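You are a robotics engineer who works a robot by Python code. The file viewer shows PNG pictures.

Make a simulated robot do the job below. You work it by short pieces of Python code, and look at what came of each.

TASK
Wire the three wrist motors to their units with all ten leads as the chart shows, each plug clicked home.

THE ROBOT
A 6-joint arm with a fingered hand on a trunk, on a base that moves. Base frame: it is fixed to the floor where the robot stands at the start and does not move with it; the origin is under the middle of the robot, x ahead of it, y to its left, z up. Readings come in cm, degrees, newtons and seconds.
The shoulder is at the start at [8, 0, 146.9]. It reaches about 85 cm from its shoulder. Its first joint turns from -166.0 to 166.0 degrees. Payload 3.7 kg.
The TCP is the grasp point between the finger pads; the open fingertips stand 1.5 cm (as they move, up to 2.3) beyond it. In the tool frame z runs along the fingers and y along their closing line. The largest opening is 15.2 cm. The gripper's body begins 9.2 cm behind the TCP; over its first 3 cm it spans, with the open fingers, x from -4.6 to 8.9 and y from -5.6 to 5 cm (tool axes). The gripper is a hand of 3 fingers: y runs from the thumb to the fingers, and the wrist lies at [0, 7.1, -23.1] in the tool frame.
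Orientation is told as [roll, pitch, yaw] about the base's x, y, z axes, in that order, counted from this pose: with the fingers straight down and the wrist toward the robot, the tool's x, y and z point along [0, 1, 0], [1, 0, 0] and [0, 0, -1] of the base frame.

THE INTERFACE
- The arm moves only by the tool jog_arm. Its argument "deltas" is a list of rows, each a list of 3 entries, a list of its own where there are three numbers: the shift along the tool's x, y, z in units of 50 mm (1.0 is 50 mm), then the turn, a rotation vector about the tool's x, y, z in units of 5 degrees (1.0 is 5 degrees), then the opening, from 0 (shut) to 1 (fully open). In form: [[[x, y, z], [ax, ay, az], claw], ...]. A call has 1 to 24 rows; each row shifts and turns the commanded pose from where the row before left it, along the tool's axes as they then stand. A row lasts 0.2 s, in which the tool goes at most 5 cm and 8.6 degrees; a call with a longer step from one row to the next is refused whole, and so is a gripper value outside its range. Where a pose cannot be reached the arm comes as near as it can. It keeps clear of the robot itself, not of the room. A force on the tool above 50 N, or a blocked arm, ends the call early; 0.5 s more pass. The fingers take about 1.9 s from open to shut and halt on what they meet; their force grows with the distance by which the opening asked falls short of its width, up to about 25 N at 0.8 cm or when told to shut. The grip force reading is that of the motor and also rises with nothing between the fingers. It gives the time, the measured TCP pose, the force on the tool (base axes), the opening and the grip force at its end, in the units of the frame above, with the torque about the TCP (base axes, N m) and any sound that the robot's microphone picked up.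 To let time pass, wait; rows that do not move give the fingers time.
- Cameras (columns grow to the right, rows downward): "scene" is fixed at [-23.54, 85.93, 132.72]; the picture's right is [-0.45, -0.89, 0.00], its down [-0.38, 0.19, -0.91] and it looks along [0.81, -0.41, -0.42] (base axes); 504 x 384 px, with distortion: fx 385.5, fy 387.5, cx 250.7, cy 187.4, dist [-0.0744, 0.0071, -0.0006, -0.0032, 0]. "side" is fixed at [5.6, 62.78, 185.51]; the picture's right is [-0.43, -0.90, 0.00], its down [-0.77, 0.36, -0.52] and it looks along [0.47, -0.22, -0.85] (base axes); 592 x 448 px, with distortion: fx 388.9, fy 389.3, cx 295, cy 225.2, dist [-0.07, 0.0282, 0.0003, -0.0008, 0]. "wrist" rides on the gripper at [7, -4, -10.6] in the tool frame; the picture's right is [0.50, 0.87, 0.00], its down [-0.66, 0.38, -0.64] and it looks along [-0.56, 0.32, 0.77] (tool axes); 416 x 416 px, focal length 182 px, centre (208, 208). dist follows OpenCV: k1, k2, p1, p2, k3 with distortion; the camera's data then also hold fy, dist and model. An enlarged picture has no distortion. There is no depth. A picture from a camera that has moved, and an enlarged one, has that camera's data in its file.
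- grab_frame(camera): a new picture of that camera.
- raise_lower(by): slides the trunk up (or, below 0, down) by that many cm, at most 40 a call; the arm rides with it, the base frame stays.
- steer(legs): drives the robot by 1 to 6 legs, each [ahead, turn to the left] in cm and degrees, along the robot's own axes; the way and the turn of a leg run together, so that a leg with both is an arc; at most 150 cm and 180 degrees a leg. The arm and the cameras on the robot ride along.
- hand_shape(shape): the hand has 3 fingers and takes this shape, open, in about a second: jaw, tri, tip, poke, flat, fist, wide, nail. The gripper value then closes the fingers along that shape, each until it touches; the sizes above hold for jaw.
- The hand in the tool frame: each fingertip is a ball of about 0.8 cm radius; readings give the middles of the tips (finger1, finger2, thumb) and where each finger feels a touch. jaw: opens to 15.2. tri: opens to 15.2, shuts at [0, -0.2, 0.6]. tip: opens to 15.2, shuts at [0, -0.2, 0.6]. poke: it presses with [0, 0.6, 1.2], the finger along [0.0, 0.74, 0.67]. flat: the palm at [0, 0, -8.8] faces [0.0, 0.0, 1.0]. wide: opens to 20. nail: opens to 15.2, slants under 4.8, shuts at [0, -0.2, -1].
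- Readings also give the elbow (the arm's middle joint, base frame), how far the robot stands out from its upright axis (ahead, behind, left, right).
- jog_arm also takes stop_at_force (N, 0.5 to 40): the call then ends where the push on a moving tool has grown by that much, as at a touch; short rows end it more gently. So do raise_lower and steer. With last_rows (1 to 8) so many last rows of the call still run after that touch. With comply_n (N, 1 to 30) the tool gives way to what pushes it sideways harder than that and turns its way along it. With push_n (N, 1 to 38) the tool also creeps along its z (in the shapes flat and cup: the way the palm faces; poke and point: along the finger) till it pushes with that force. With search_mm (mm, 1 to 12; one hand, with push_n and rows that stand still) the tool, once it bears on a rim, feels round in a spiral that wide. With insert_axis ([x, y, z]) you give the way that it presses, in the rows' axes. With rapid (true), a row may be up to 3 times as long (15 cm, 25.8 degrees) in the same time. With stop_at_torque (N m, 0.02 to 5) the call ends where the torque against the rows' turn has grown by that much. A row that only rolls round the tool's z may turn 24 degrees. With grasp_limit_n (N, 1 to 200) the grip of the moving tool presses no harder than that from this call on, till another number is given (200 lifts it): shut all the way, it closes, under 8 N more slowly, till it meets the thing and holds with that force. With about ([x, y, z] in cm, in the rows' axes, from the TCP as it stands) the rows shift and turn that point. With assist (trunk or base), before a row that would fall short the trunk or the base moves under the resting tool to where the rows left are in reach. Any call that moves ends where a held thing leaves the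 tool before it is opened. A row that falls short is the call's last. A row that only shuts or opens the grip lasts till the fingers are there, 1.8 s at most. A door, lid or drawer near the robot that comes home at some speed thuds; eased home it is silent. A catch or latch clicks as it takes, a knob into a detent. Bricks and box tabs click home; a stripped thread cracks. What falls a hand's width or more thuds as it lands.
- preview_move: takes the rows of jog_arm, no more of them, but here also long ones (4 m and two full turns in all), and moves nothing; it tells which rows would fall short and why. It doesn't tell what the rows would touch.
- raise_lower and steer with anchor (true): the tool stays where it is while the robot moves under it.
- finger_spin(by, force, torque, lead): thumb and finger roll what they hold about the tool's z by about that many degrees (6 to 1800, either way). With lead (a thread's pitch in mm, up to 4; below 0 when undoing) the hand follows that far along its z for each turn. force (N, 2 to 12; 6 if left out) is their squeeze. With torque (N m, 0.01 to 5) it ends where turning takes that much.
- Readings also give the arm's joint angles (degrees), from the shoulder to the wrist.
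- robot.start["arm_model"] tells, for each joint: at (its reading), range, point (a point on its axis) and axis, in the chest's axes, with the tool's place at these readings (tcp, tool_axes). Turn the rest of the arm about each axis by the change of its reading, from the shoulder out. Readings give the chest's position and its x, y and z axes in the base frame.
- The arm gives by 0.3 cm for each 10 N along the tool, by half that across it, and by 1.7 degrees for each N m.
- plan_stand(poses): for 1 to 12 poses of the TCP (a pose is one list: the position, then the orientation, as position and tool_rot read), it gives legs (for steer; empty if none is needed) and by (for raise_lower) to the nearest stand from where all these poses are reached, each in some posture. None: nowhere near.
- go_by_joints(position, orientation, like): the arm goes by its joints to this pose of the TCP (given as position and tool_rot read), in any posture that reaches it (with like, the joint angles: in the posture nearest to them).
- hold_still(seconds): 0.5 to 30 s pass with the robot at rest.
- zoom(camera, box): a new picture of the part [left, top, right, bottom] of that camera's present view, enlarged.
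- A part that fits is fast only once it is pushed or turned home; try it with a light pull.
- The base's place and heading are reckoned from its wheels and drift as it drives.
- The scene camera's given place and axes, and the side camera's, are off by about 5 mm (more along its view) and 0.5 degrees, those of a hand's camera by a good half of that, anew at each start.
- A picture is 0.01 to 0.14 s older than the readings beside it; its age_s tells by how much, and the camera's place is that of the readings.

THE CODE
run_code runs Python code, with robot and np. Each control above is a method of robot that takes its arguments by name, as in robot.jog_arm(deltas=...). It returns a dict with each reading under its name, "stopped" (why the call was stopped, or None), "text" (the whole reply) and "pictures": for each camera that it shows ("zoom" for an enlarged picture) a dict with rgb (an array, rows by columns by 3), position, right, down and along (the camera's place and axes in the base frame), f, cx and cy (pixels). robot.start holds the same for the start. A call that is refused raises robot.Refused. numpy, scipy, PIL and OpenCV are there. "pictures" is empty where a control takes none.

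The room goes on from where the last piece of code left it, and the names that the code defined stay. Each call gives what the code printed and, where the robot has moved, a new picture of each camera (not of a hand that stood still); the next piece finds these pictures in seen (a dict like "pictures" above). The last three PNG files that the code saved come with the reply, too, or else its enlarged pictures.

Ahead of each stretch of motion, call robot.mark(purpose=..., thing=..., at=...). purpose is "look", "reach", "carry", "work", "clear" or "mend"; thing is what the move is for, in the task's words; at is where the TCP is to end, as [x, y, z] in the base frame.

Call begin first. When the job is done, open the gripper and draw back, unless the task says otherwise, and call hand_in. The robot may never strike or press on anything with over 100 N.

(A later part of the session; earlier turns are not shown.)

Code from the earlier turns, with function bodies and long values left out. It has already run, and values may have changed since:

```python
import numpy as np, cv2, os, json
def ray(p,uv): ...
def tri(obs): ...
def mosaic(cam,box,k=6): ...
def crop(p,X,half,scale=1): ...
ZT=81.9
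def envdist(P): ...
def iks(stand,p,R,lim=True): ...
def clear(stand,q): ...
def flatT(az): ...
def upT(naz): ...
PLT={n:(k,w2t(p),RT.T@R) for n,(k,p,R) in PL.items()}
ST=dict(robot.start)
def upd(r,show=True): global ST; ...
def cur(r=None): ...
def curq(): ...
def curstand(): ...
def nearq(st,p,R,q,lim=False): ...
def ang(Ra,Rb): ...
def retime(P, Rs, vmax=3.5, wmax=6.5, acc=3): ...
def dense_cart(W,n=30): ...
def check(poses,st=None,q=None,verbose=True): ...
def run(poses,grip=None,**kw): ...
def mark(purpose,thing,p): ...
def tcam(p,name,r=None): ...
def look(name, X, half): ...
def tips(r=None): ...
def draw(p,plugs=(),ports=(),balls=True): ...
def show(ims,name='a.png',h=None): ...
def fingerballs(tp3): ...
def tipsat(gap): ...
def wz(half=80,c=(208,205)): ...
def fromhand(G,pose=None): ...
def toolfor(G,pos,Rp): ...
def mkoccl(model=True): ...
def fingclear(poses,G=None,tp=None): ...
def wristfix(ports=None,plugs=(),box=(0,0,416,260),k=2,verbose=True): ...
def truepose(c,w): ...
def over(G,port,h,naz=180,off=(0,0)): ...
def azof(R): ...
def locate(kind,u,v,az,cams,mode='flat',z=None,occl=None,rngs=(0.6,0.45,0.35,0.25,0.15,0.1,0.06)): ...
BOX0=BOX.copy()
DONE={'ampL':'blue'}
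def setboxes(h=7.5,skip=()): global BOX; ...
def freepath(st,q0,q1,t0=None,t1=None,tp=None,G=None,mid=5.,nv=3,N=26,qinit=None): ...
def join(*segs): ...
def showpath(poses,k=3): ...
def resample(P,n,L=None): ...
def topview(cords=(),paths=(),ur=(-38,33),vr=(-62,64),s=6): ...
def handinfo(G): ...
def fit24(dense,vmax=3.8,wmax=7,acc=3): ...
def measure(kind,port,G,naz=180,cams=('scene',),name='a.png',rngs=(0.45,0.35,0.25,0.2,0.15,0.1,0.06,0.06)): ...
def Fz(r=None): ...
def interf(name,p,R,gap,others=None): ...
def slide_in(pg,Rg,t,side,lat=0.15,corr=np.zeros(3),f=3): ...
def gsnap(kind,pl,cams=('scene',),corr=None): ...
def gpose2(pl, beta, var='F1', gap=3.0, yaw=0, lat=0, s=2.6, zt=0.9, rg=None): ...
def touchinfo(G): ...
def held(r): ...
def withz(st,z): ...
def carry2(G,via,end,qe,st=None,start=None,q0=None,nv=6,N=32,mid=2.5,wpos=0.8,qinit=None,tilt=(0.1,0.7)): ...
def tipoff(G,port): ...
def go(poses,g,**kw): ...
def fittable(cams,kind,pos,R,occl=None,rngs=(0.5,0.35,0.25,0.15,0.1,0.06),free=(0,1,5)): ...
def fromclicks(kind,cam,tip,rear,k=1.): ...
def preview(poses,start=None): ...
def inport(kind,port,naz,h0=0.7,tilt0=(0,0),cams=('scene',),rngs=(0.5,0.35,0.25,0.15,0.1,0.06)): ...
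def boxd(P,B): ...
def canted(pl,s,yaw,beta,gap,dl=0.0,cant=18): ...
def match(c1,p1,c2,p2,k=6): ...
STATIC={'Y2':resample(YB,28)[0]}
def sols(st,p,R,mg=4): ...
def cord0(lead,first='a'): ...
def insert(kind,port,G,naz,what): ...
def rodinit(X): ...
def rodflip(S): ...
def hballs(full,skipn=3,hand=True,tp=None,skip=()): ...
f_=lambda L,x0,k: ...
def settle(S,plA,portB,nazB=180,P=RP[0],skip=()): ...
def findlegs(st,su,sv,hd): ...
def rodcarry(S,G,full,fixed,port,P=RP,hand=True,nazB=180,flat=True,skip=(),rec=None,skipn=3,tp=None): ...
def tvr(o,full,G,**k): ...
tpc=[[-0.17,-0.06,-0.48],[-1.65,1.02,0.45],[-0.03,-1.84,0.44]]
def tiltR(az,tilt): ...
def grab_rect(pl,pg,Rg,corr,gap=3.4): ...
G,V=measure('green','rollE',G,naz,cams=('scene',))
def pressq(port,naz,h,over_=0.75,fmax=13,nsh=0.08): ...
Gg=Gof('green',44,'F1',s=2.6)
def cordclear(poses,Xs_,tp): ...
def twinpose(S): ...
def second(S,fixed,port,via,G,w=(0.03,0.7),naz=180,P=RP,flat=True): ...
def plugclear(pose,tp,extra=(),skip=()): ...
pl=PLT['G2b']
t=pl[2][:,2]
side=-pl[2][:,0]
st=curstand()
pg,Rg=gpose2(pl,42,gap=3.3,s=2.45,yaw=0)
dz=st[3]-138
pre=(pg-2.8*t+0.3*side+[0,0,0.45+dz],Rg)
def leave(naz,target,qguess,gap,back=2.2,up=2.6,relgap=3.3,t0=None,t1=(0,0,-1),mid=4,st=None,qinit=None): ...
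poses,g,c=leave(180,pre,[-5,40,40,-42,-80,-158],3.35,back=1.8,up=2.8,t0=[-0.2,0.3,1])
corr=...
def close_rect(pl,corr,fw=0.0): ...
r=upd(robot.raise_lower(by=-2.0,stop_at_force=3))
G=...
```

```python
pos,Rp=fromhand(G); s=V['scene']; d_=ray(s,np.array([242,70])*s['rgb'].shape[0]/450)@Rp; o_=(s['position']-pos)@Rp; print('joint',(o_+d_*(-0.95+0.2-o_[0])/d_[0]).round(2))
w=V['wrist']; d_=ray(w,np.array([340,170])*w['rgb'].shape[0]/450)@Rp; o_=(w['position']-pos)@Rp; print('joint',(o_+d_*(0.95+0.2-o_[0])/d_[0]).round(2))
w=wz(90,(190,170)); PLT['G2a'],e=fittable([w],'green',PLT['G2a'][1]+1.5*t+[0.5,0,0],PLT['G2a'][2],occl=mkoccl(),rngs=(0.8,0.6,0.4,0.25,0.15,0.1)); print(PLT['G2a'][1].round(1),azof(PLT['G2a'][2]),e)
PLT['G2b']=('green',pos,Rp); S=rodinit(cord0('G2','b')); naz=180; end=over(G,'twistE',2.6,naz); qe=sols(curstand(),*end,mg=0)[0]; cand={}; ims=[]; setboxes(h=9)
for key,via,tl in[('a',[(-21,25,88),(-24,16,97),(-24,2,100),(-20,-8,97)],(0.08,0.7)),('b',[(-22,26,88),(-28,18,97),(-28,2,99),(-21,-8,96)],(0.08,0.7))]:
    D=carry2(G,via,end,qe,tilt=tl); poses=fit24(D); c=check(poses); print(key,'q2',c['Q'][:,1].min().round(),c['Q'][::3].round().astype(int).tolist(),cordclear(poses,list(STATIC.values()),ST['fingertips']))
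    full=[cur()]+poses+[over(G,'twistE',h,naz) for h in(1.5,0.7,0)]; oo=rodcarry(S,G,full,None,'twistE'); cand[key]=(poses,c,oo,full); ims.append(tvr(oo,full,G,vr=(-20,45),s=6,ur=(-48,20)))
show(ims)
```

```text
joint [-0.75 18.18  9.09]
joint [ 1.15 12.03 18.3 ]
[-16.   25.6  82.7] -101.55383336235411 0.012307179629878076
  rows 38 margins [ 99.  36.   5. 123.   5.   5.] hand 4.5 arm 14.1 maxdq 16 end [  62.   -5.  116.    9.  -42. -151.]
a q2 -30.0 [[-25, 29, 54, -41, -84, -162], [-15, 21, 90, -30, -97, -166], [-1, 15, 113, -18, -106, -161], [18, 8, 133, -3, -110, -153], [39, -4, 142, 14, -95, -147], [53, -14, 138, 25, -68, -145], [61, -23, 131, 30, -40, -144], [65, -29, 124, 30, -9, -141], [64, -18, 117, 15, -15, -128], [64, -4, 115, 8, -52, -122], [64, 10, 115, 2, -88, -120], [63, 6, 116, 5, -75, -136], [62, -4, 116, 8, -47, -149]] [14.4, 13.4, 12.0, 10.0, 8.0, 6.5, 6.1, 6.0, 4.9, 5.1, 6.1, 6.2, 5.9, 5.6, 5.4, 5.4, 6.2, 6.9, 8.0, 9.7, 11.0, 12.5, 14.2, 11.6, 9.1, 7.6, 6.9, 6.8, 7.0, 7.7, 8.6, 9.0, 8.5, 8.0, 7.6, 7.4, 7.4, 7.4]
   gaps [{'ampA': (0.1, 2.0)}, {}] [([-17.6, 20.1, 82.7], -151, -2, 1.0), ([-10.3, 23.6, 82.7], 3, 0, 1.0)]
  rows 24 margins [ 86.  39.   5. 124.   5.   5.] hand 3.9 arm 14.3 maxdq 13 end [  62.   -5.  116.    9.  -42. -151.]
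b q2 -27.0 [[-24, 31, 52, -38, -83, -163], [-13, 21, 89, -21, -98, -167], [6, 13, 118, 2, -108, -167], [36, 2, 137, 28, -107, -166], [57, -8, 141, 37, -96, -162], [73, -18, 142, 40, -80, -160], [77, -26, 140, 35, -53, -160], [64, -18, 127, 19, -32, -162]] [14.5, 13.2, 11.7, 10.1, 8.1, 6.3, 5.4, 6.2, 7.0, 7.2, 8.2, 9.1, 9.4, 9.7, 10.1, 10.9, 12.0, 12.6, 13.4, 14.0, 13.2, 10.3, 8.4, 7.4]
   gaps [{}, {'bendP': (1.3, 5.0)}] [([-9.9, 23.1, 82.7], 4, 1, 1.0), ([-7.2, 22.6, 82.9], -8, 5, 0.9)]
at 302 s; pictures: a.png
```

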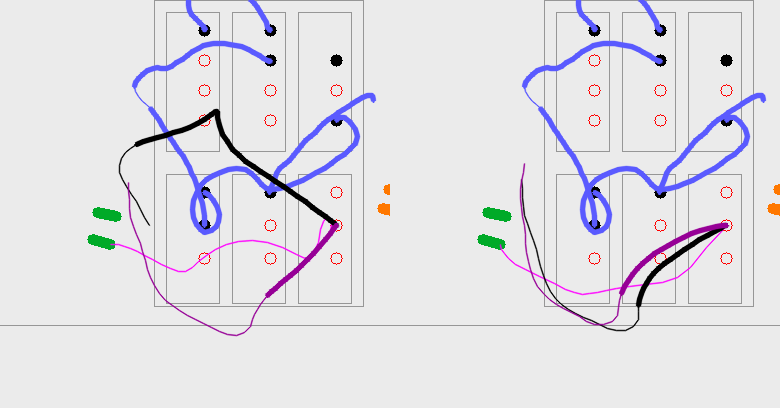

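```python
poses,c,oo,full=cand['b']
def jointpos(G):
    # middle joint of the top finger, from its tip reading
    B=fingerballs(ST['fingertips']); return ((B[[4,7],:3]-G[0])@G[1]).round(2)
print(jointpos(G))
if preview(poses):
    mark('carry','green TWIST lead plug to TWIST motor ENCODER port',poses[-1][0]); r=run(poses); print(r['fingertips'])
    if held(r):
        G,V=measure('green','twistE',G,naz,cams=('scene',)); handinfo(G); touchinfo(G); print(tipoff(G,'twistE').round(2),jointpos(G))
```

```text
[[ 0.31  3.87 -1.51]
 [ 0.32  7.74 -2.46]]
   preview: every row is in reach
t=307.8 tcp [-18.91 -11.31  94.56] F [-1.   1.3 -0.3] gap 2.38 ff 24.7 q [  62   -6  116    9  -42 -151] zc 138.15 | touch: [[-0.44, -0.16, 0.46], [-1.41, 0.52, 0.44], [-0.13, -1.46, 0.56]] ; joints allow a turn about the tool's z of: [100.0, -10.0]
   left [ 0.2  -0.04  0.12] 0.34
[[-0.02, 0.03, -0.43], [-1.63, 0.88, 0.48], [-0.01, -1.95, 0.52]]
cam fix [-0.19 -0.16 -0.07  0.25 -0.16  0.06] res 0.005 n 218
  fit moved [ 0.11 -0.11 -0.12] [ 3.8 -0.  -0.6] res 0.008
  true-reading [-0.19 -0.13 -0.02] plug-port [-0.27 -0.19  2.59] tilt/yaw [ 0.4 -4.   0.4]
  tips in plug frame [[0.06, 1.26, -2.5], [-1.45, -0.09, -2.37], [1.81, -0.07, -2.36]] beta 38
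  touches in plug frame [[0.03, 0.35, -2.08], [-1.03, -0.05, -2.4], [1.32, 0.01, -2.24]]
[-0.19 -0.18  1.44] [[ 0.04  3.46 -1.84]
 [-0.02  7.39 -2.96]]
at 308 s; pictures: scene, wrist, side, a.png
```

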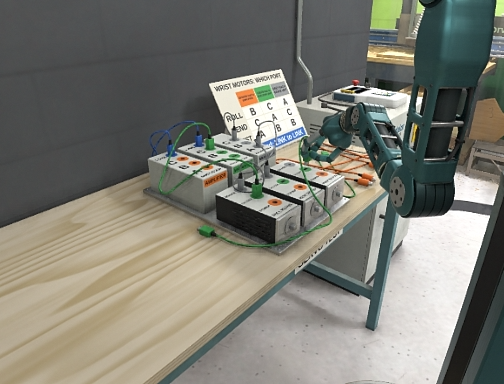

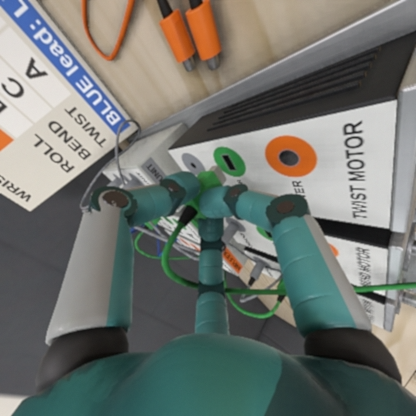

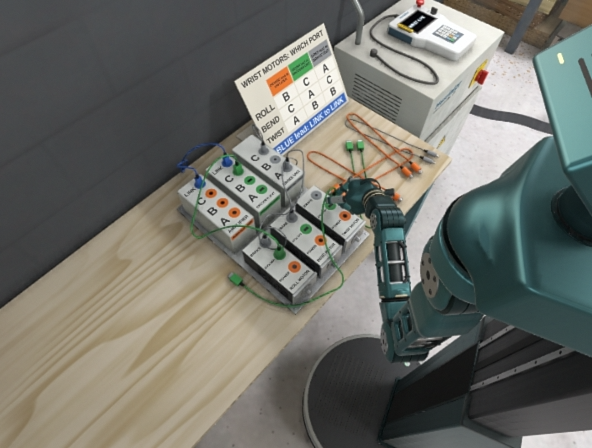

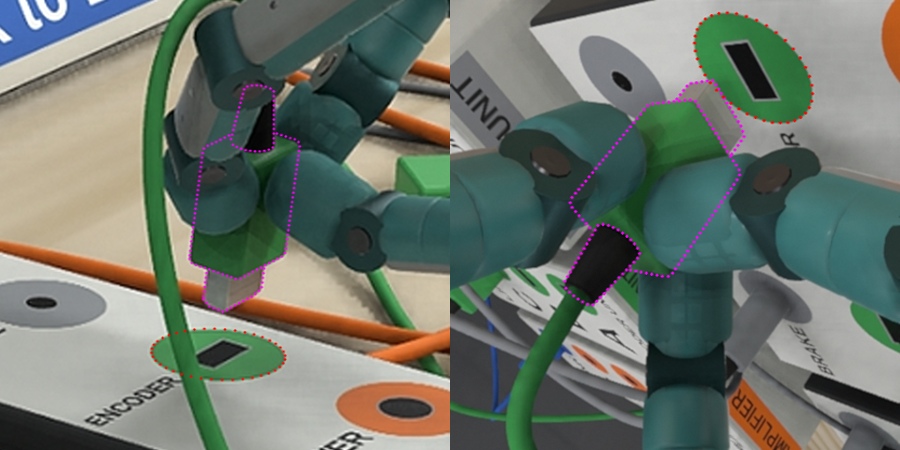

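```python
ok=insert('green','twistE',G,naz,'green plug in TWIST motor ENCODER port')
pos,Rp,corr=inport('green','twistE',naz,h0=0.0 if ok else 0.7,rngs=(0.3,0.25,0.15,0.1,0.06))
SD=tcam(mosaic('side',[215,170,360,320],k=4),'side'); SC=tcam(mosaic('scene',[185,130,350,260],k=4),'scene'); show([SC['rgb'],SD['rgb']],'b.png',h=600)
```

```text
t=309.8 tcp [-18.58 -11.17  92.9 ] F [ 0.6  0.4 -0.4] gap 2.41 ff 24.9 q [  59   -5  114    3  -43 -147] zc 138.14 | touch: [[-0.39, -0.11, 0.5], [-1.39, 0.49, 0.44], [-0.24, -1.53, 0.45]] ; joints allow a turn about the tool's z of: [100.0, -10.0] ; stopped in row 6: the force on the tool changed by as much as was asked; the commanded pose now lies on the row's line, as far along as the tool got
   left [ 0.08  0.06 -0.31] 0.26
   plug-port [-0.08 -0.06  0.86]
t=311.9 tcp [-18.48 -11.14  92.04] F [-1.1  2.1 10. ] gap 2.46 ff 24.9 q [  59   -5  112    3  -40 -148] zc 138.29 | touch: [[-0.44, 0.16, 0.64], [-1.41, 0.53, 0.45], [-0.2, -1.46, 0.5]] ; joints allow a turn about the tool's z of: [110.0, -10.0] ; heard: snap
   left [-0.19 -0.02 -0.7 ] 0.7
t=313.2 tcp [-18.51 -11.07  92.16] F [ 0.9 -0.  -0.7] gap 2.46 ff 25.5 q [  59   -5  113    3  -42 -148] zc 138.21 | touch: [[-0.54, 0.33, 0.64], [-1.45, 0.46, 0.45], [-0.23, -1.56, 0.51]] ; joints allow a turn about the tool's z of: [110.0, -10.0]
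   left [ 0.04 -0.07  0.72] 0.92
   pull 0.7 N, hand rose 0.12 of 0.84
cam fix [-0.33 -0.11 -0.08  0.18 -0.25  0.03] res 0.006 n 149
  h 0.02 tilt [ 0.4 -1.6] off [-0.02 -0.01] top leans [-0.03 -0.01] res 0.006 true-reading [-0.3  -0.09 -0.02]
at 313 s; pictures: scene, wrist, side, a.png, b.png
```

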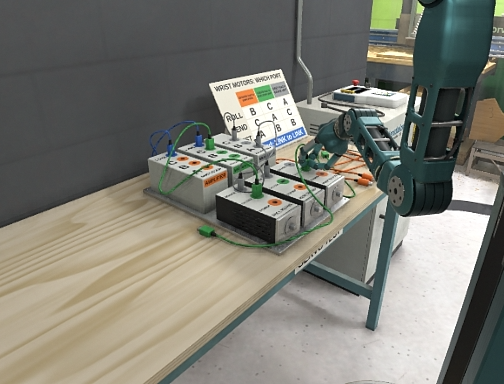

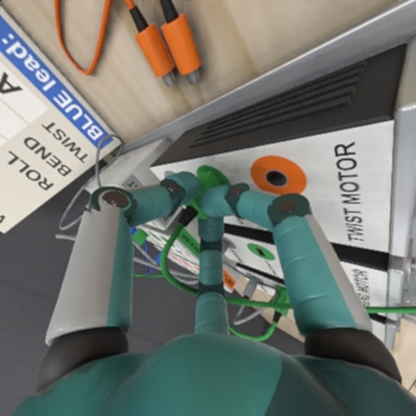

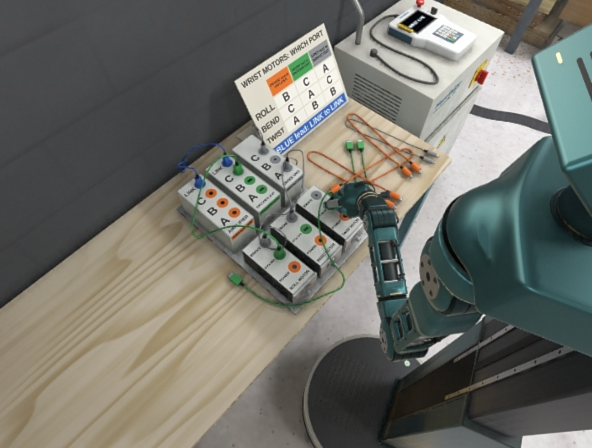

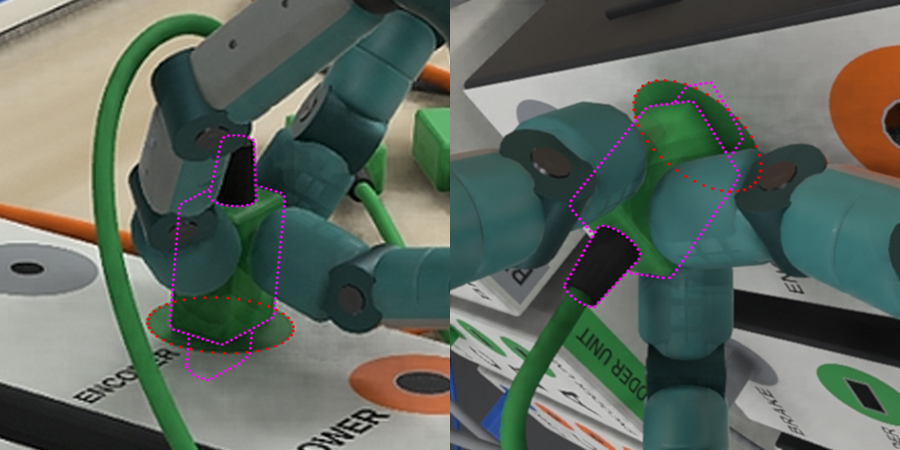

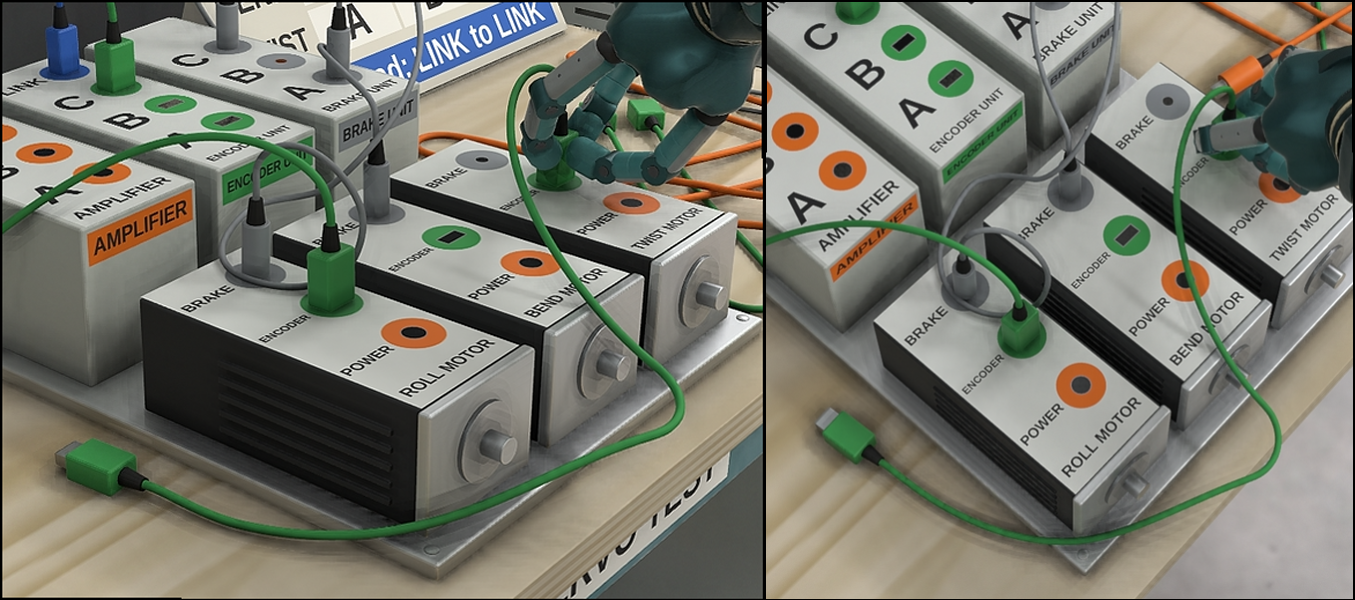

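```python
p,R=cur(); r=run([(p+[0,0,0.08],R),(p+[0,0,0.15],R)]); print('pull',-Fz()); DONE['twistE']='green'; PLT.pop('G2b')
pos,Rp,corr=inport('green','twistE',naz,h0=0.0,rngs=(0.25,0.15,0.1,0.06))
kc=SC['rgb'].shape[0]/600; kd=SD['rgb'].shape[0]/600; x1=int(SC['rgb'].shape[1]/kc); print(x1)
g0=fromclicks('green',SD,(820-x1,414),(882-x1,463),k=kd); PLT['G2a'],ims=locate('green',g0[1][0],g0[1][1],azof(g0[2]),[look('scene',g0[1],8),look('side',g0[1],8)]); pl=PLT['G2a']
o=match(SC,f_([(545,68),(520,85),(512,135),(530,200),(570,270),(620,335),(665,378),(680,405),(668,428),(610,448),(540,482),(460,513),(380,531),(300,533),(220,515),(148,485)],0,kc),SD,f_([(1228,92),(1200,110),(1183,160),(1182,230),(1200,305),(1230,365),(1265,408),(1278,440),(1265,472),(1215,497),(1160,522),(1100,540),(1040,541),(980,525),(930,498),(882,463)],x1,kd),k=1); print(o.round(1).tolist())
for a,b in(((507,448),(1140,489)),((620,366),None),((718,297),(1337,275))):
    if b: print('shaft end',tri([(SC,f_([a],0,kc)[0]),(SD,f_([b],x1,kd)[0])]))
show(ims)
```

```text
t=314.1 tcp [-18.48 -11.08  92.2 ] F [-0.4  1.1 -3.4] gap 2.46 ff 25.0 q [  59   -5  113    2  -42 -147] zc 138.21 | touch: [[-0.48, 0.14, 0.45], [-1.46, 0.56, 0.53], [-0.19, -1.46, 0.51]] ; joints allow a turn about the tool's z of: [110.0, -10.0]
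   left [-0.03  0.    0.11] 0.1
pull 3.4
cam fix [-0.17 -0.05 -0.25  0.21 -0.12 -0.02] res 0.007 n 152
  h 0.02 tilt [ 0.5 -0.7] off [-0.01 -0.01] top leans [-0.01 -0.01] res 0.006 true-reading [-0.15 -0.03 -0.2 ]
764
green [-9.66 22.82 82.68] az 4.1 pitch 0.0 roll 0.0 res 0.010
[[-17.6, -9.8, 97.6], [-17.7, -6.4, 97.6], [-19.1, -3.7, 94.9], [-22.1, -0.4, 94.2], [-25.5, 1.8, 92.5], [-28.9, 3.0, 90.4], [-32.3, 3.0, 88.1], [-35.0, 4.0, 86.9], [-35.5, 7.4, 86.8], [-33.8, 11.0, 86.5], [-32.0, 14.3, 85.5], [-29.6, 17.3, 84.4], [-26.4, 19.6, 83.3], [-22.5, 21.2, 82.7], [-18.6, 22.0, 82.6], [-14.4, 22.5, 82.7]]
shaft end (array([-30.18967622,  12.82887908,  86.53456273]), [0.07264715484403356, 0.07264715484402501])
shaft end (array([-29.91893645,  -9.59111461,  86.23163396]), [0.052207329897110064, 0.05220732989711509])
at 314 s; pictures: scene, wrist, side, a.png
```

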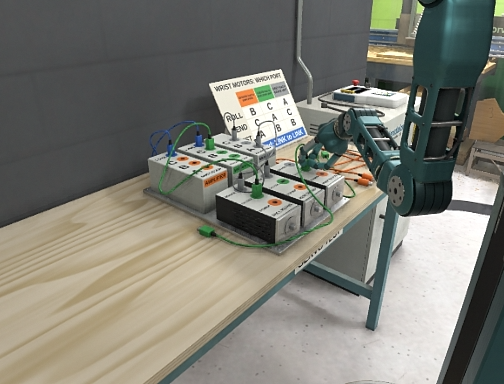

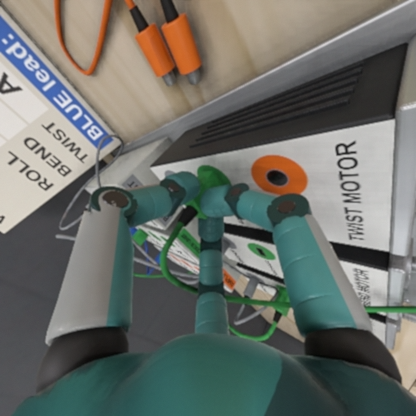

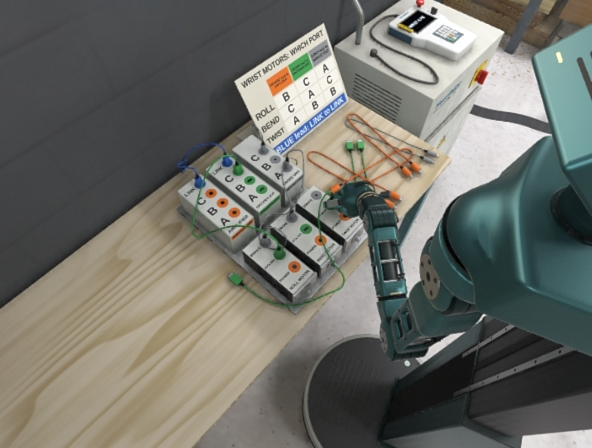

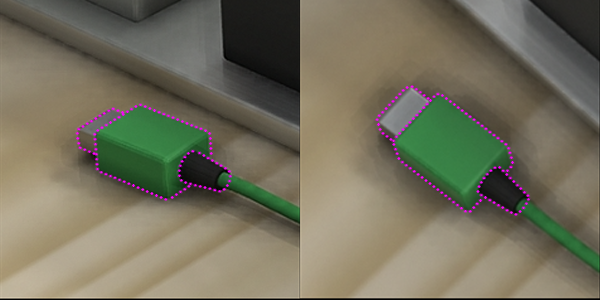

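```python
CG2=o; st=curstand(); setboxes(h=8)
for beta in(40,46):
  for yaw in(-10,-18,-26):
    for cant in(0,7,14):
        p_,R_=canted(pl,2.45,yaw,beta,3.25,dl=0.25,cant=cant); B=fingerballs(tipsat(3.25)); P=B[:,:3]@R_.T+p_; q=[x for x in iks(st,p_,R_) if abs(x[0])<100 and x[4]<0]
        print(beta,yaw,cant,'motor %.1f plate %.1f'%((boxd(P,BOX0[5])-B[:,3]).min(),(boxd(P,BOX0[1])-B[:,3]).min()),interf('x',p_,R_,3.25),((tipsat(3.25)@R_.T+p_-pl[1])@pl[2])[1:].round(1).tolist(),[(x.round().astype(int).tolist(),np.round(clear(st,x),1).tolist()) for x in q])
```

```text
40 -10 0 motor 0.4 plate -0.6 {'G2a': [-0.17, 0.54]} [[-1.8, 0.1, -2.8], [2.3, 0.1, -2.0]] [([6, -3, 96, 28, -61, 55], [1.9, 6.8])]
40 -10 7 motor 0.6 plate 0.1 {'G2a': [-0.19, 0.63]} [[-1.8, 0.7, -2.8], [2.3, 0.1, -2.0]] [([2, -1, 96, 19, -63, 61], [2.9, 8.0])]
40 -10 14 motor 1.0 plate 0.7 {'G2a': [-0.12, 0.82]} [[-1.8, 1.2, -2.8], [2.3, 0.1, -2.0]] [([-2, 0, 96, 10, -66, 66], [3.9, 8.9])]
40 -18 0 motor 1.1 plate -0.3 {'G2a': [-0.26, 0.43]} [[-1.8, 0.1, -3.0], [2.3, 0.1, -1.7]] [([2, -2, 95, 21, -55, 69], [3.0, 7.4])]
40 -18 7 motor 1.4 plate 0.2 {'G2a': [-0.28, 0.53]} [[-1.8, 0.7, -3.0], [2.2, 0.1, -1.7]] [([-2, 0, 95, 11, -60, 74], [4.0, 8.4])]
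40 -18 14 motor 1.8 plate 0.8 {'G2a': [-0.2, 0.73]} [[-1.7, 1.2, -3.0], [2.2, 0.1, -1.7]] [([-6, 2, 94, 3, -64, 79], [5.0, 9.5])]
40 -26 0 motor 1.9 plate 0.0 {'G2a': [-0.31, 0.29]} [[-1.7, 0.1, -3.3], [2.1, 0.1, -1.4]] [([-2, -1, 94, 11, -52, 83], [4.1, 7.9])]
40 -26 7 motor 2.0 plate 0.5 {'G2a': [-0.33, 0.4]} [[-1.7, 0.7, -3.3], [2.1, 0.1, -1.4]] [([-6, 1, 93, 3, -58, 88], [4.9, 9.0])]
40 -26 14 motor 2.1 plate 0.9 {'G2a': [-0.24, 0.62]} [[-1.6, 1.2, -3.2], [2.1, 0.1, -1.4]] [([-9, 4, 91, -3, -64, 91], [5.0, 10.1])]
46 -10 0 motor 0.3 plate -0.4 {'G2a': [-0.17, 0.54]} [[-1.8, 0.1, -2.8], [2.3, 0.1, -2.0]] [([8, 1, 95, 29, -69, 59], [2.0, 5.8])]
46 -10 7 motor 0.7 plate 0.3 {'G2a': [-0.19, 0.64]} [[-1.8, 0.7, -2.8], [2.3, 0.1, -2.0]] [([3, 2, 96, 20, -71, 64], [3.2, 7.6])]
46 -10 14 motor 1.1 plate 0.7 {'G2a': [-0.11, 0.83]} [[-1.8, 1.2, -2.8], [2.3, 0.1, -2.0]] [([-1, 4, 95, 12, -73, 68], [4.3, 9.6])]
46 -18 0 motor 1.1 plate -0.2 {'G2a': [-0.26, 0.43]} [[-1.8, 0.1, -3.0], [2.3, 0.1, -1.7]] [([4, 1, 95, 23, -64, 70], [3.0, 7.3])]
46 -18 7 motor 1.4 plate 0.4 {'G2a': [-0.28, 0.54]} [[-1.8, 0.7, -3.0], [2.2, 0.1, -1.7]] [([0, 3, 95, 14, -67, 76], [4.1, 9.0])]
46 -18 14 motor 1.8 plate 0.8 {'G2a': [-0.19, 0.74]} [[-1.7, 1.2, -3.0], [2.2, 0.1, -1.7]] [([-4, 5, 93, 7, -71, 80], [5.2, 10.1])]
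46 -26 0 motor 1.9 plate 0.1 {'G2a': [-0.31, 0.3]} [[-1.7, 0.1, -3.3], [2.1, 0.1, -1.4]] [([0, 1, 95, 16, -60, 83], [3.9, 8.7])]
46 -26 7 motor 2.0 plate 0.6 {'G2a': [-0.33, 0.41]} [[-1.7, 0.7, -3.3], [2.1, 0.1, -1.4]] [([-3, 4, 93, 8, -65, 87], [5.0, 9.8])]
46 -26 14 motor 2.2 plate 0.9 {'G2a': [-0.23, 0.63]} [[-1.6, 1.2, -3.2], [2.1, 0.1, -1.4]] [([-6, 7, 91, 2, -70, 90], [5.8, 10.4])]
at 314 s; pictures: none, as the robot has not moved
```

```python
STATIC['G2']=resample(np.vstack([[-17.5,-11,94.5],CG2]),56)[0]
pc,Rc=canted(pl,2.4,-14,43,3.25,dl=0.15,cant=7); pre=(pc+[0,0.3,2.4],Rc); setboxes(h=9)
poses,g,c=leave(180,pre,[2,0,96,17,-65,68],3.25,back=1.6,up=4.5,t0=[-0.1,0.1,1],mid=5)
print(c['Q'][::3].round().astype(int).tolist()); preview(poses[:24])
S2=settle(rodflip(cand['b'][2][0]),pl[1:],'twistE',skip=('G2',)); print(np.linalg.norm(CG2[:,None]-resample(S2['X'],150)[0][None],axis=2).min(1).round(1))
pl2=('green',pl[1]+[0,2.0,0],flatT(-5)); pg,Rg=gpose2(pl2,42,gap=3.25,s=2.5,yaw=-4); Gp=(Rg.T@(pl2[1]-pg),Rg.T@pl2[2]); q0=nearq(st,pg,Rg,np.array([2,0,96,17,-65,68.])); end=over(Gp,'encB',2.6,180); qe=sols(st,*end)[0]; print(q0.round(),qe.round())
ims=[]; cand2={}
for key,via in[('a',[(-12,25,90),(-13,20,106),(-8,4,115),(-1,-12,114),(3,-13,109),(4,-4,103)])]:
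    D=carry2(Gp,via,end,qe,start=(pg,Rg),q0=q0,nv=8,N=40); ps_=retime(*D,vmax=4.3,wmax=8); c2=check(ps_,q=q0); print(c2['Q'][:,1].min().round(),[fromhand(Gp,x)[0].round().astype(int).tolist() for x in ps_[::3]])
    full=[toolfor(Gp,*pl[1:]),(pg,Rg),(pg,Rg)]+ps_+[over(Gp,'encB',h,180) for h in(1.5,0.7,0)]; rec=[]; oo=rodcarry(S2,Gp,full,'twistE','encB',tp=tpc,skip=('G2',),rec=rec,skipn=5); ims.append(tvr(oo,full,Gp,vr=(-35,35),s=7,ur=(-42,30))); ims.append(topview([((0,160,0),x) for x in rec[::4]],vr=(-35,35),s=7,ur=(-42,30))); print(oo[0]['X'][6:-6:4].round().astype(int).tolist())
show(ims)
```

```text
rows 29 margins [101.  56.   4. 142.  17.  23.] hand 2.4 arm 9.4 maxdq 10 end [  0.   1. 101.  15. -70.  71.]
   [[-18, -11, 92], [-19, -11, 95], [-23, -9, 103], [-20, -4, 106], [-17, -1, 108], [-14, 3, 109], [-10, 7, 109], [-8, 11, 110], [-6, 16, 109], [-5, 20, 108], [-6, 23, 106], [-8, 26, 103], [-10, 27, 98], [-11, 26, 93], [-12, 23, 87]]
   q2 -10.0 fingers 4.86 cords [0.2, 0.2, 0.0, 2.2, 6.3, 6.9, 7.3, 8.1, 9.0, 9.6, 9.2, 9.4, 9.3, 8.5, 7.4, 6.4, 5.5, 5.7, 6.9, 8.7, 9.6, 8.9, 8.3, 8.2, 8.6, 9.3, 8.0, 4.4, 2.9]
[[59, -5, 113, 2, -42, -147], [63, -7, 130, 5, -54, -148], [59, -7, 143, 5, -70, -123], [50, -2, 139, 5, -81, -96], [39, 4, 134, 6, -90, -69], [28, 8, 128, 9, -96, -40], [18, 9, 124, 13, -98, -10], [9, 7, 121, 18, -95, 19], [3, 3, 117, 22, -87, 46], [0, 0, 105, 18, -73, 68]]
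   preview: every row is in reach
[0.6 2.4 4.8 3.7 2.1 0.9 0.9 0.6 0.3 0.3 0.3 0.5 0.4 1.  0.7 0.2]
[  1.  -1.  95.  23. -59.  66.] [  29.   21.   88.  -31.  -49. -107.]
  rows 32 margins [129.  53.   6. 112.  30.  65.] hand 4.1 arm 8.1 maxdq 8 end [  29.   21.   88.  -31.  -49. -107.]
-13.0 [[-10, 25, 83], [-11, 25, 85], [-11, 25, 88], [-12, 25, 92], [-13, 23, 99], [-13, 19, 107], [-10, 10, 113], [-6, -1, 116], [0, -12, 113], [4, -7, 105], [5, 0, 97]]
Traceback (most recent call last):
  File "code222", line 11, in <module>
    full=[toolfor(Gp,*pl[1:]),(pg,Rg),(pg,Rg)]+ps_+[over(Gp,'encB',h,180) for h in(1.5,0.7,0)]; rec=[]; oo=rodcarry(S2,Gp,full,'twistE','encB',tp=tpc,skip=('G2',),rec=rec,skipn=5); ims.append(tvr(oo,full,Gp,vr=(-35,35),s=7,ur=(-42,30))); ims.append(topview([((0,160,0),x) for x in rec[::4]],vr=(-35,35),s=7,ur=(-42,30))); print(oo[0]['X'][6:-6:4].round().astype(int).tolist())
                                                                                                           ~~~~~~~~^^^^^^^^^^^^^^^^^^^^^^^^^^^^^^^^^^^^^^^^^^^^^^^^^^^^^^^^^^^^^^^^
  File "code191", line 5, in rodcarry
    print('   gaps',[portgaps(x['X'],[port]) for x in o],[endinfo(x['X'])+(round(float(x['N'][-1,2]),1),) for x in o] if fixed is None else ''); return o
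                     ~~~~~~~~^^^^^^^^^^^^^^^
  File "code77", line 3, in portgaps
    D=resample(X[NP:-NP],200)[0]; o={}
      ~~~~~~~~^^^^^^^^^^^^^^^
  File "code43", line 6, in resample
    D=CubicSpline(s,P)(np.linspace(0,s[-1],400)); s=np.r_[0,np.cumsum(np.linalg.norm(np.diff(D,axis=0),axis=1))]
      ~~~~~~~~~~~^^^^^
ValueError: `x` must contain only finite values.
at 314 s; pictures: scene, wrist, side
```

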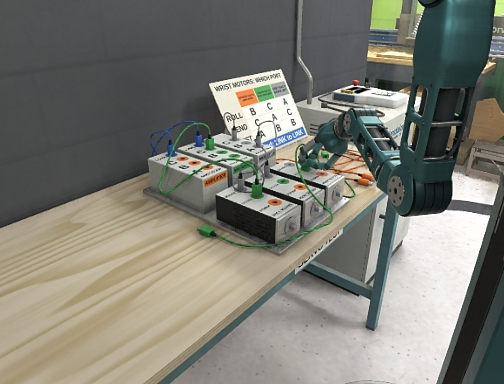

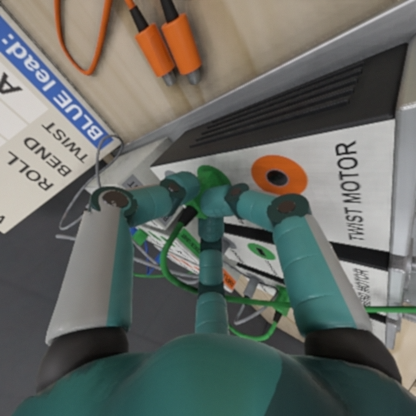

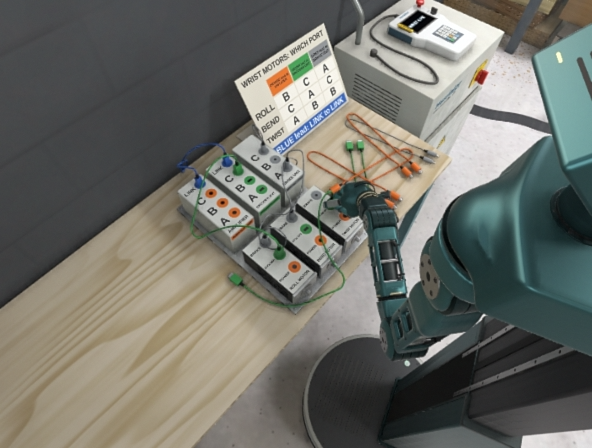

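```python
mark('clear','green plug in TWIST motor ENCODER port',poses[4][0]); r=run(poses[:5],grip=g[:5])
mark('reach','second plug of the green TWIST lead',pre[0]); r=run(poses[5:],grip=g[5:])
pl_,ims=locate('green',pl[1][0],pl[1][1],azof(pl[2]),[look('scene',pl[1],8)],occl=mkoccl())
c_,wc=wristfix(ports=[],plugs=[pl],box=(130,100,290,260),k=3); corr=truepose(c_,wc)[0]-cur()[0]; print(corr.round(2))
w=wz(75); sc=crop(look('scene',pl[1],8),pl[1]+[-1,0,0],130,2); show([draw(w,[pl],[],True),draw(sc,[pl],[],True)],h=480)
print(len(rec),[i for i,x in enumerate(rec) if not np.isfinite(x).all()][:1],len(full))
```

```text
t=315.7 tcp [-22.72  -8.7  103.47] F [ 0.3 -0.   0.2] gap 3.23 ff 0.0 q [  64   -9  139    6  -60 -141] zc 138.21 | joints allow a turn about the tool's z of: [70.0, -20.0]
   left [ 0.08  0.13 -0.02] 0.06
t=320.9 tcp [-11.74  23.1   86.83] F [ 0.7  0.5 -0.1] gap 3.25 ff 0.1 q [  0   0 101  16 -70  71] zc 138.21 | joints allow a turn about the tool's z of: [60.0, -270.0]
   left [ 0.15  0.07 -0.08] 0.24
green [-8.79 22.07 81.95] az 4.6 pitch 0.0 roll 0.0 res 0.007
cam fix [-0.1   0.12 -0.02  0.14  0.19 -0.26] res 0.005 n 73
[-0.17  0.13 -0.06]
41 [16] 38
at 321 s; pictures: scene, wrist, side, a.png
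```

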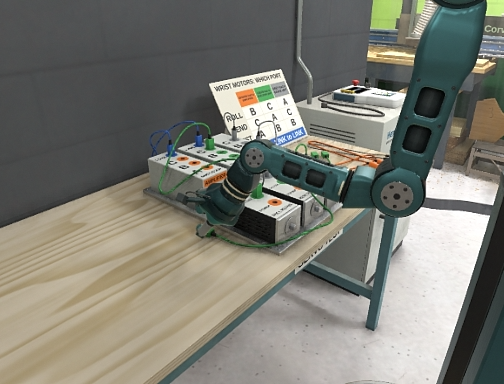

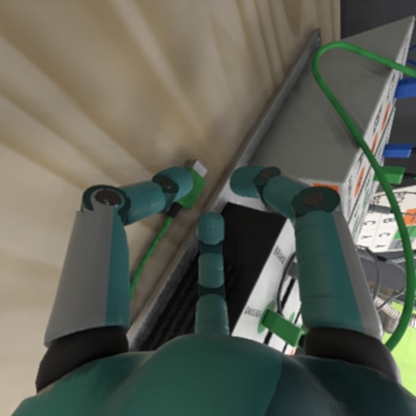

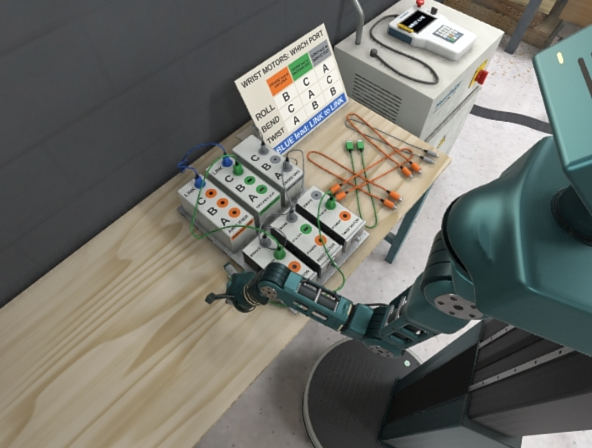

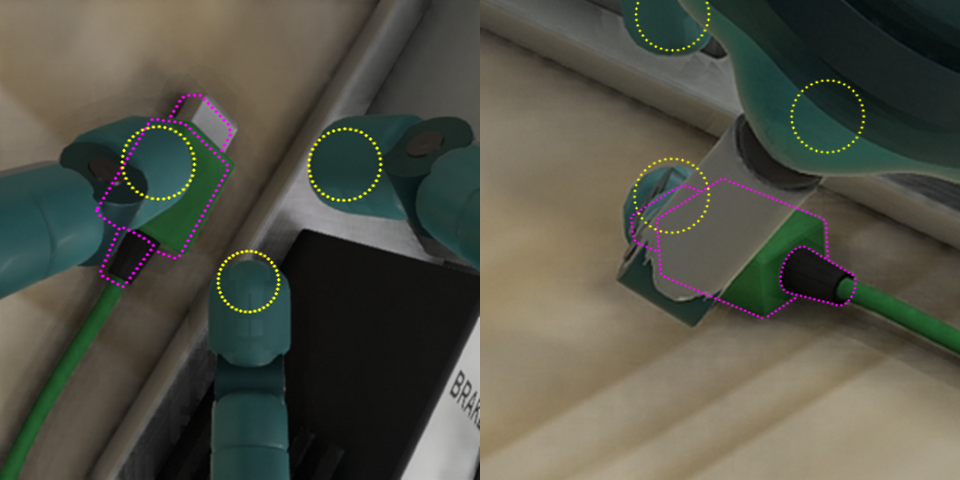

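```python
corr[2]=0; pl2=('green',pl[1]+[0,2.0,0],flatT(-4)); pg,Rg=gpose2(pl2,42,gap=3.25,s=2.45,yaw=-3,lat=0.35)
W=[cur(),(pc-corr+[0,0,0.25],Rc)]; poses=retime(*dense_cart(W),vmax=0.6,acc=1); r=run(poses,stop_at_force=2.5)
if not r['stopped']:
    poses=retime(*dense_cart([cur(),(pg-corr+[0,0,0.22],Rg)]),vmax=0.5,wmax=3,acc=1)+[(pg-corr+[0,0,z],Rg) for z in(0.05,-0.1,-0.25,-0.4)]
    r=run(poses,stop_at_force=3)
print(tips().round(2)); w=wz(62); sc=crop(look('scene',pl2[1],8),pl2[1]+[-1,0,0],110,2)
w['position']=w['position']+corr; plf,e=fittable([w,sc],*pl2,occl=mkoccl(),rngs=(0.7,0.5,0.35,0.25,0.15,0.1)); print(plf[1].round(2),azof(plf[2]),e,((tips()+corr-plf[1])@plf[2]).round(2))
show([draw(w,[plf],[],False),draw(sc,[plf],[],False)],h=480)
```

```text
t=322.1 tcp [-11.39  22.93  84.67] F [ 0.2 -0.4 -1.1] gap 3.25 ff 0.2 q [  1   1  96  16 -66  69] zc 138.21 | joints allow a turn about the tool's z of: [60.0, -270.0]
   left [-0.01 -0.19 -0.07] 0.31
t=324.4 tcp [-11.66  25.21  84.17] F [-0.1 -1.   1.5] gap 3.29 ff 0.0 q [  2   0  94  26 -60  62] zc 138.28 | touch: [-, -, [-0.49, -2.59, 1.53]] ; joints allow a turn about the tool's z of: [60.0, -280.0] ; stopped in row 9: the force on the tool changed by as much as was asked; the commanded pose now lies on the row's line, as far along as the tool got
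   left [ 0.02 -0.02 -0.48] 0.44
[[ -9.61  24.95  85.57]
 [-12.26  23.25  82.89]
 [-11.72  27.31  82.85]]
[-10.78  25.7   82.68] 12.443190930400919 0.008955544584653636 [[-0.82  2.89  0.85]
 [-1.91  0.21 -2.11]
 [ 1.94  0.17 -0.71]]
at 324 s; pictures: scene, wrist, side, a.png
```

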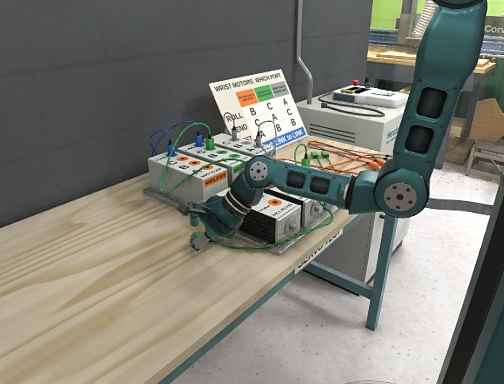

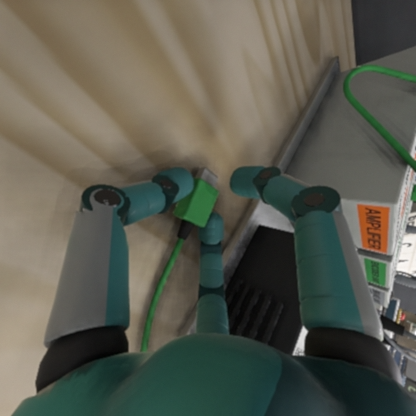

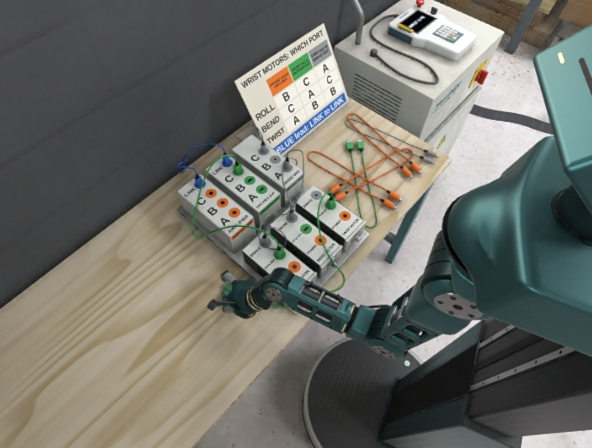

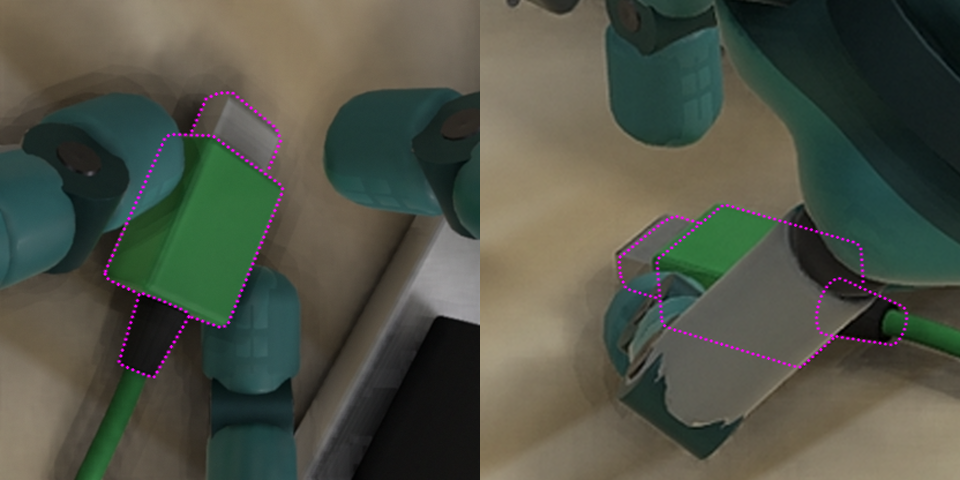

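```python
import inspect
print(plf[1],azof(plf[2]),corr)
p,R=cur(); print(p, tips()+corr)
for yw in (-6,-8,-10):
    pg,Rg=gpose2(plf,42,gap=3.25,s=2.55,yaw=yw)
    T=tipsat(3.25)@Rg.T+pg
    print(yw,pg.round(2),'ang',ang(Rg,R),'tips plugframe',((T-plf[1])@plf[2]).round(2).tolist(),'world',T.round(2).tolist())
    B=fingerballs(tipsat(3.25)); P=B[:,:3]@Rg.T+pg
    print('  env',(envdist(P)-B[:,3]).round(2).min(), interf('G2a',pg,Rg,3.25))
w=wz(62); 
import PIL.Image as I
```

```text
[-10.7839362   25.69677212  82.67705951] 12.443190930400919 [-0.17100674  0.12571537  0.        ]
[-11.6622686   25.20533128  84.17014311] [[ -9.77689122  25.07863809  85.56602071]
 [-12.43447093  23.37415216  82.88654356]
 [-11.89364057  27.43443752  82.84549113]]
-6 [-13.03  25.17  84.09] ang 13.172845536452957 tips plugframe [[-0.24, 2.86, -0.26], [-2.1, 0.12, -2.93], [2.13, 0.12, -2.49]] world [[-10.99, 25.41, 85.54], [-13.2, 23.02, 82.8], [-13.67, 27.24, 82.8]]
  env -0.12 {'G2a': [-0.53, -1.23]}
-8 [-13.03  25.17  84.09] ang 11.173667463434528 tips plugframe [[-0.32, 2.86, -0.27], [-2.08, 0.12, -3.01], [2.13, 0.12, -2.41]] world [[-10.98, 25.33, 85.54], [-13.27, 23.02, 82.8], [-13.6, 27.25, 82.8]]
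  env -0.12 {'G2a': [-0.45, -1.22]}
-10 [-13.03  25.16  84.09] ang 9.17484632429866 tips plugframe [[-0.4, 2.86, -0.28], [-2.07, 0.12, -3.08], [2.12, 0.12, -2.34]] world [[-10.97, 25.25, 85.54], [-13.34, 23.02, 82.8], [-13.53, 27.26, 82.8]]
  env -0.12 {'G2a': [-0.36, -1.21]}
at 324 s; pictures: 1192_zoom.png
```

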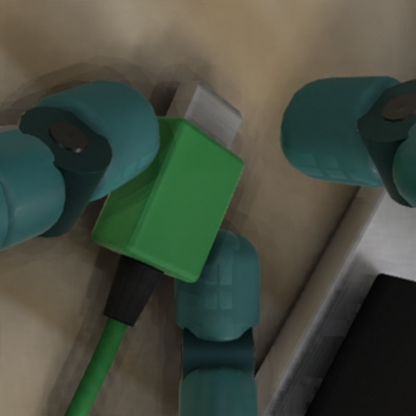

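```python
PLT['G2a']=plf
pg,Rg=gpose2(plf,42,gap=3.25,s=2.55,yaw=-7)
p,R=cur()
D=dense_cart([(p,R),(pg-corr+[0,0,0.2],Rg)])
ps=retime(*D,vmax=0.5,wmax=4,acc=1)
for a,b in ps:
    B=fingerballs(tipsat(3.25)); P=B[:,:3]@b.T+a+corr
    print((a+corr).round(2),interf('G2a',a+corr,b,3.25),'f2',(tipsat(3.25)[1]@b.T+a+corr).round(2))
print(len(ps), Fz())
```

```text
[-12.13  25.29  84.2 ] {'G2a': [-0.0, 0.77]} f2 [-12.67  23.19  82.91]
[-12.43  25.25  84.23] {'G2a': [0.03, 0.77]} f2 [-12.86  23.13  82.94]
[-12.73  25.21  84.26] {'G2a': [0.06, 0.78]} f2 [-13.05  23.07  82.97]
[-13.03  25.17  84.29] {'G2a': [0.09, 0.81]} f2 [-13.23  23.02  83.  ]
4 1.5
at 324 s; pictures: none, as the robot has not moved
```

```python
mark('reach','second green plug of the TWIST lead',pg)
tg=pg-corr
poses=ps+[(tg+[0,0,z],Rg) for z in(0.03,-0.12,-0.27,-0.42)]
r=run(poses,stop_at_force=3); print((cur()[0]-tg).round(2), (tips()+corr).round(2))
w=wz(62); show([w['rgb']])
```

```text
t=326.3 tcp [-12.96  25.03  84.  ] F [ 0.2 -0.3  0. ] gap 3.23 ff 0.1 q [  9  -2  96  35 -70  44] zc 138.28 | touch: [-, -, [-0.55, -2.71, 1.66]] ; joints allow a turn about the tool's z of: [80.0, -250.0] ; stopped in row 7: the force on the tool changed by as much as was asked; the commanded pose now lies on the row's line, as far along as the tool got
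   left [ 0.1   0.01 -0.33] 0.47
[-0.1  -0.01 -0.09] [[-11.06  25.34  85.38]
 [-13.31  23.13  82.7 ]
 [-13.73  27.36  82.63]]
at 326 s; pictures: scene, wrist, side, a.png
```

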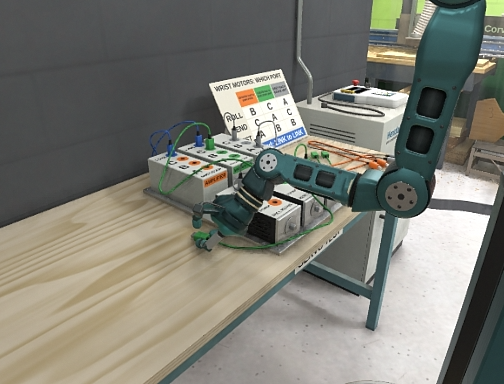

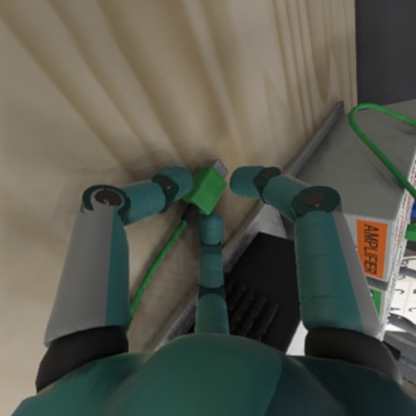

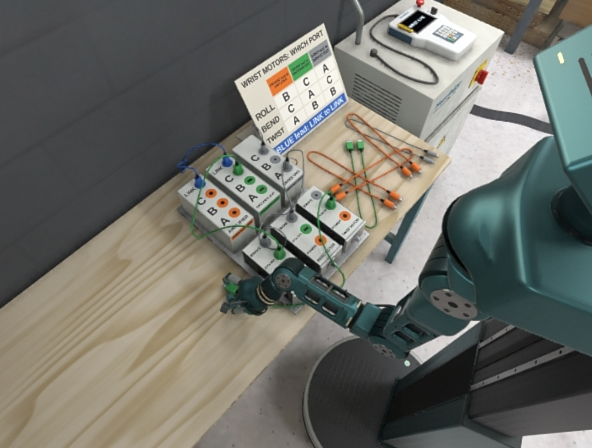

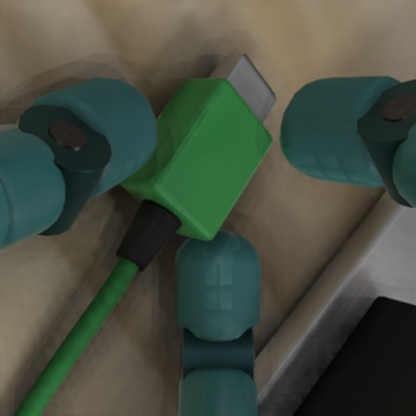

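```python
G=close_rect(plf,corr)
if G is not None: handinfo(G)
```

```text
tips over table 0.77
t=327.6 tcp [-12.89  24.98  83.96] F [-0.7 -1.3  3.1] gap 2.6 ff 25.5 q [  9  -1  95  34 -70  44] zc 138.29 | touch: [[-0.55, -0.29, 0.29], [-1.34, 0.62, 0.38], [-0.22, -1.5, 0.49]] ; joints allow a turn about the tool's z of: [80.0, -250.0]
   left [-0.07  0.05 -0.18] 0.43
[[-0.15, 0.05, -0.47], [-1.57, 0.95, 0.45], [0.06, -1.99, 0.53]]
  fit moved [-0.25 -0.07  0.21] [-2.2 -0.   1.5] res 0.012
  tips in plug frame [[-0.02, 1.7, -2.78], [-1.55, 0.55, -2.85], [1.79, 0.35, -2.43]] beta 45
  touches in plug frame [[0.03, 0.8, -2.59], [-1.14, 0.61, -2.83], [1.23, 0.4, -2.53]]
  tips in plug frame [[-0.02, 1.7, -2.78], [-1.55, 0.55, -2.85], [1.79, 0.35, -2.43]] beta 45
at 328 s; pictures: scene, wrist, side, a.png
```

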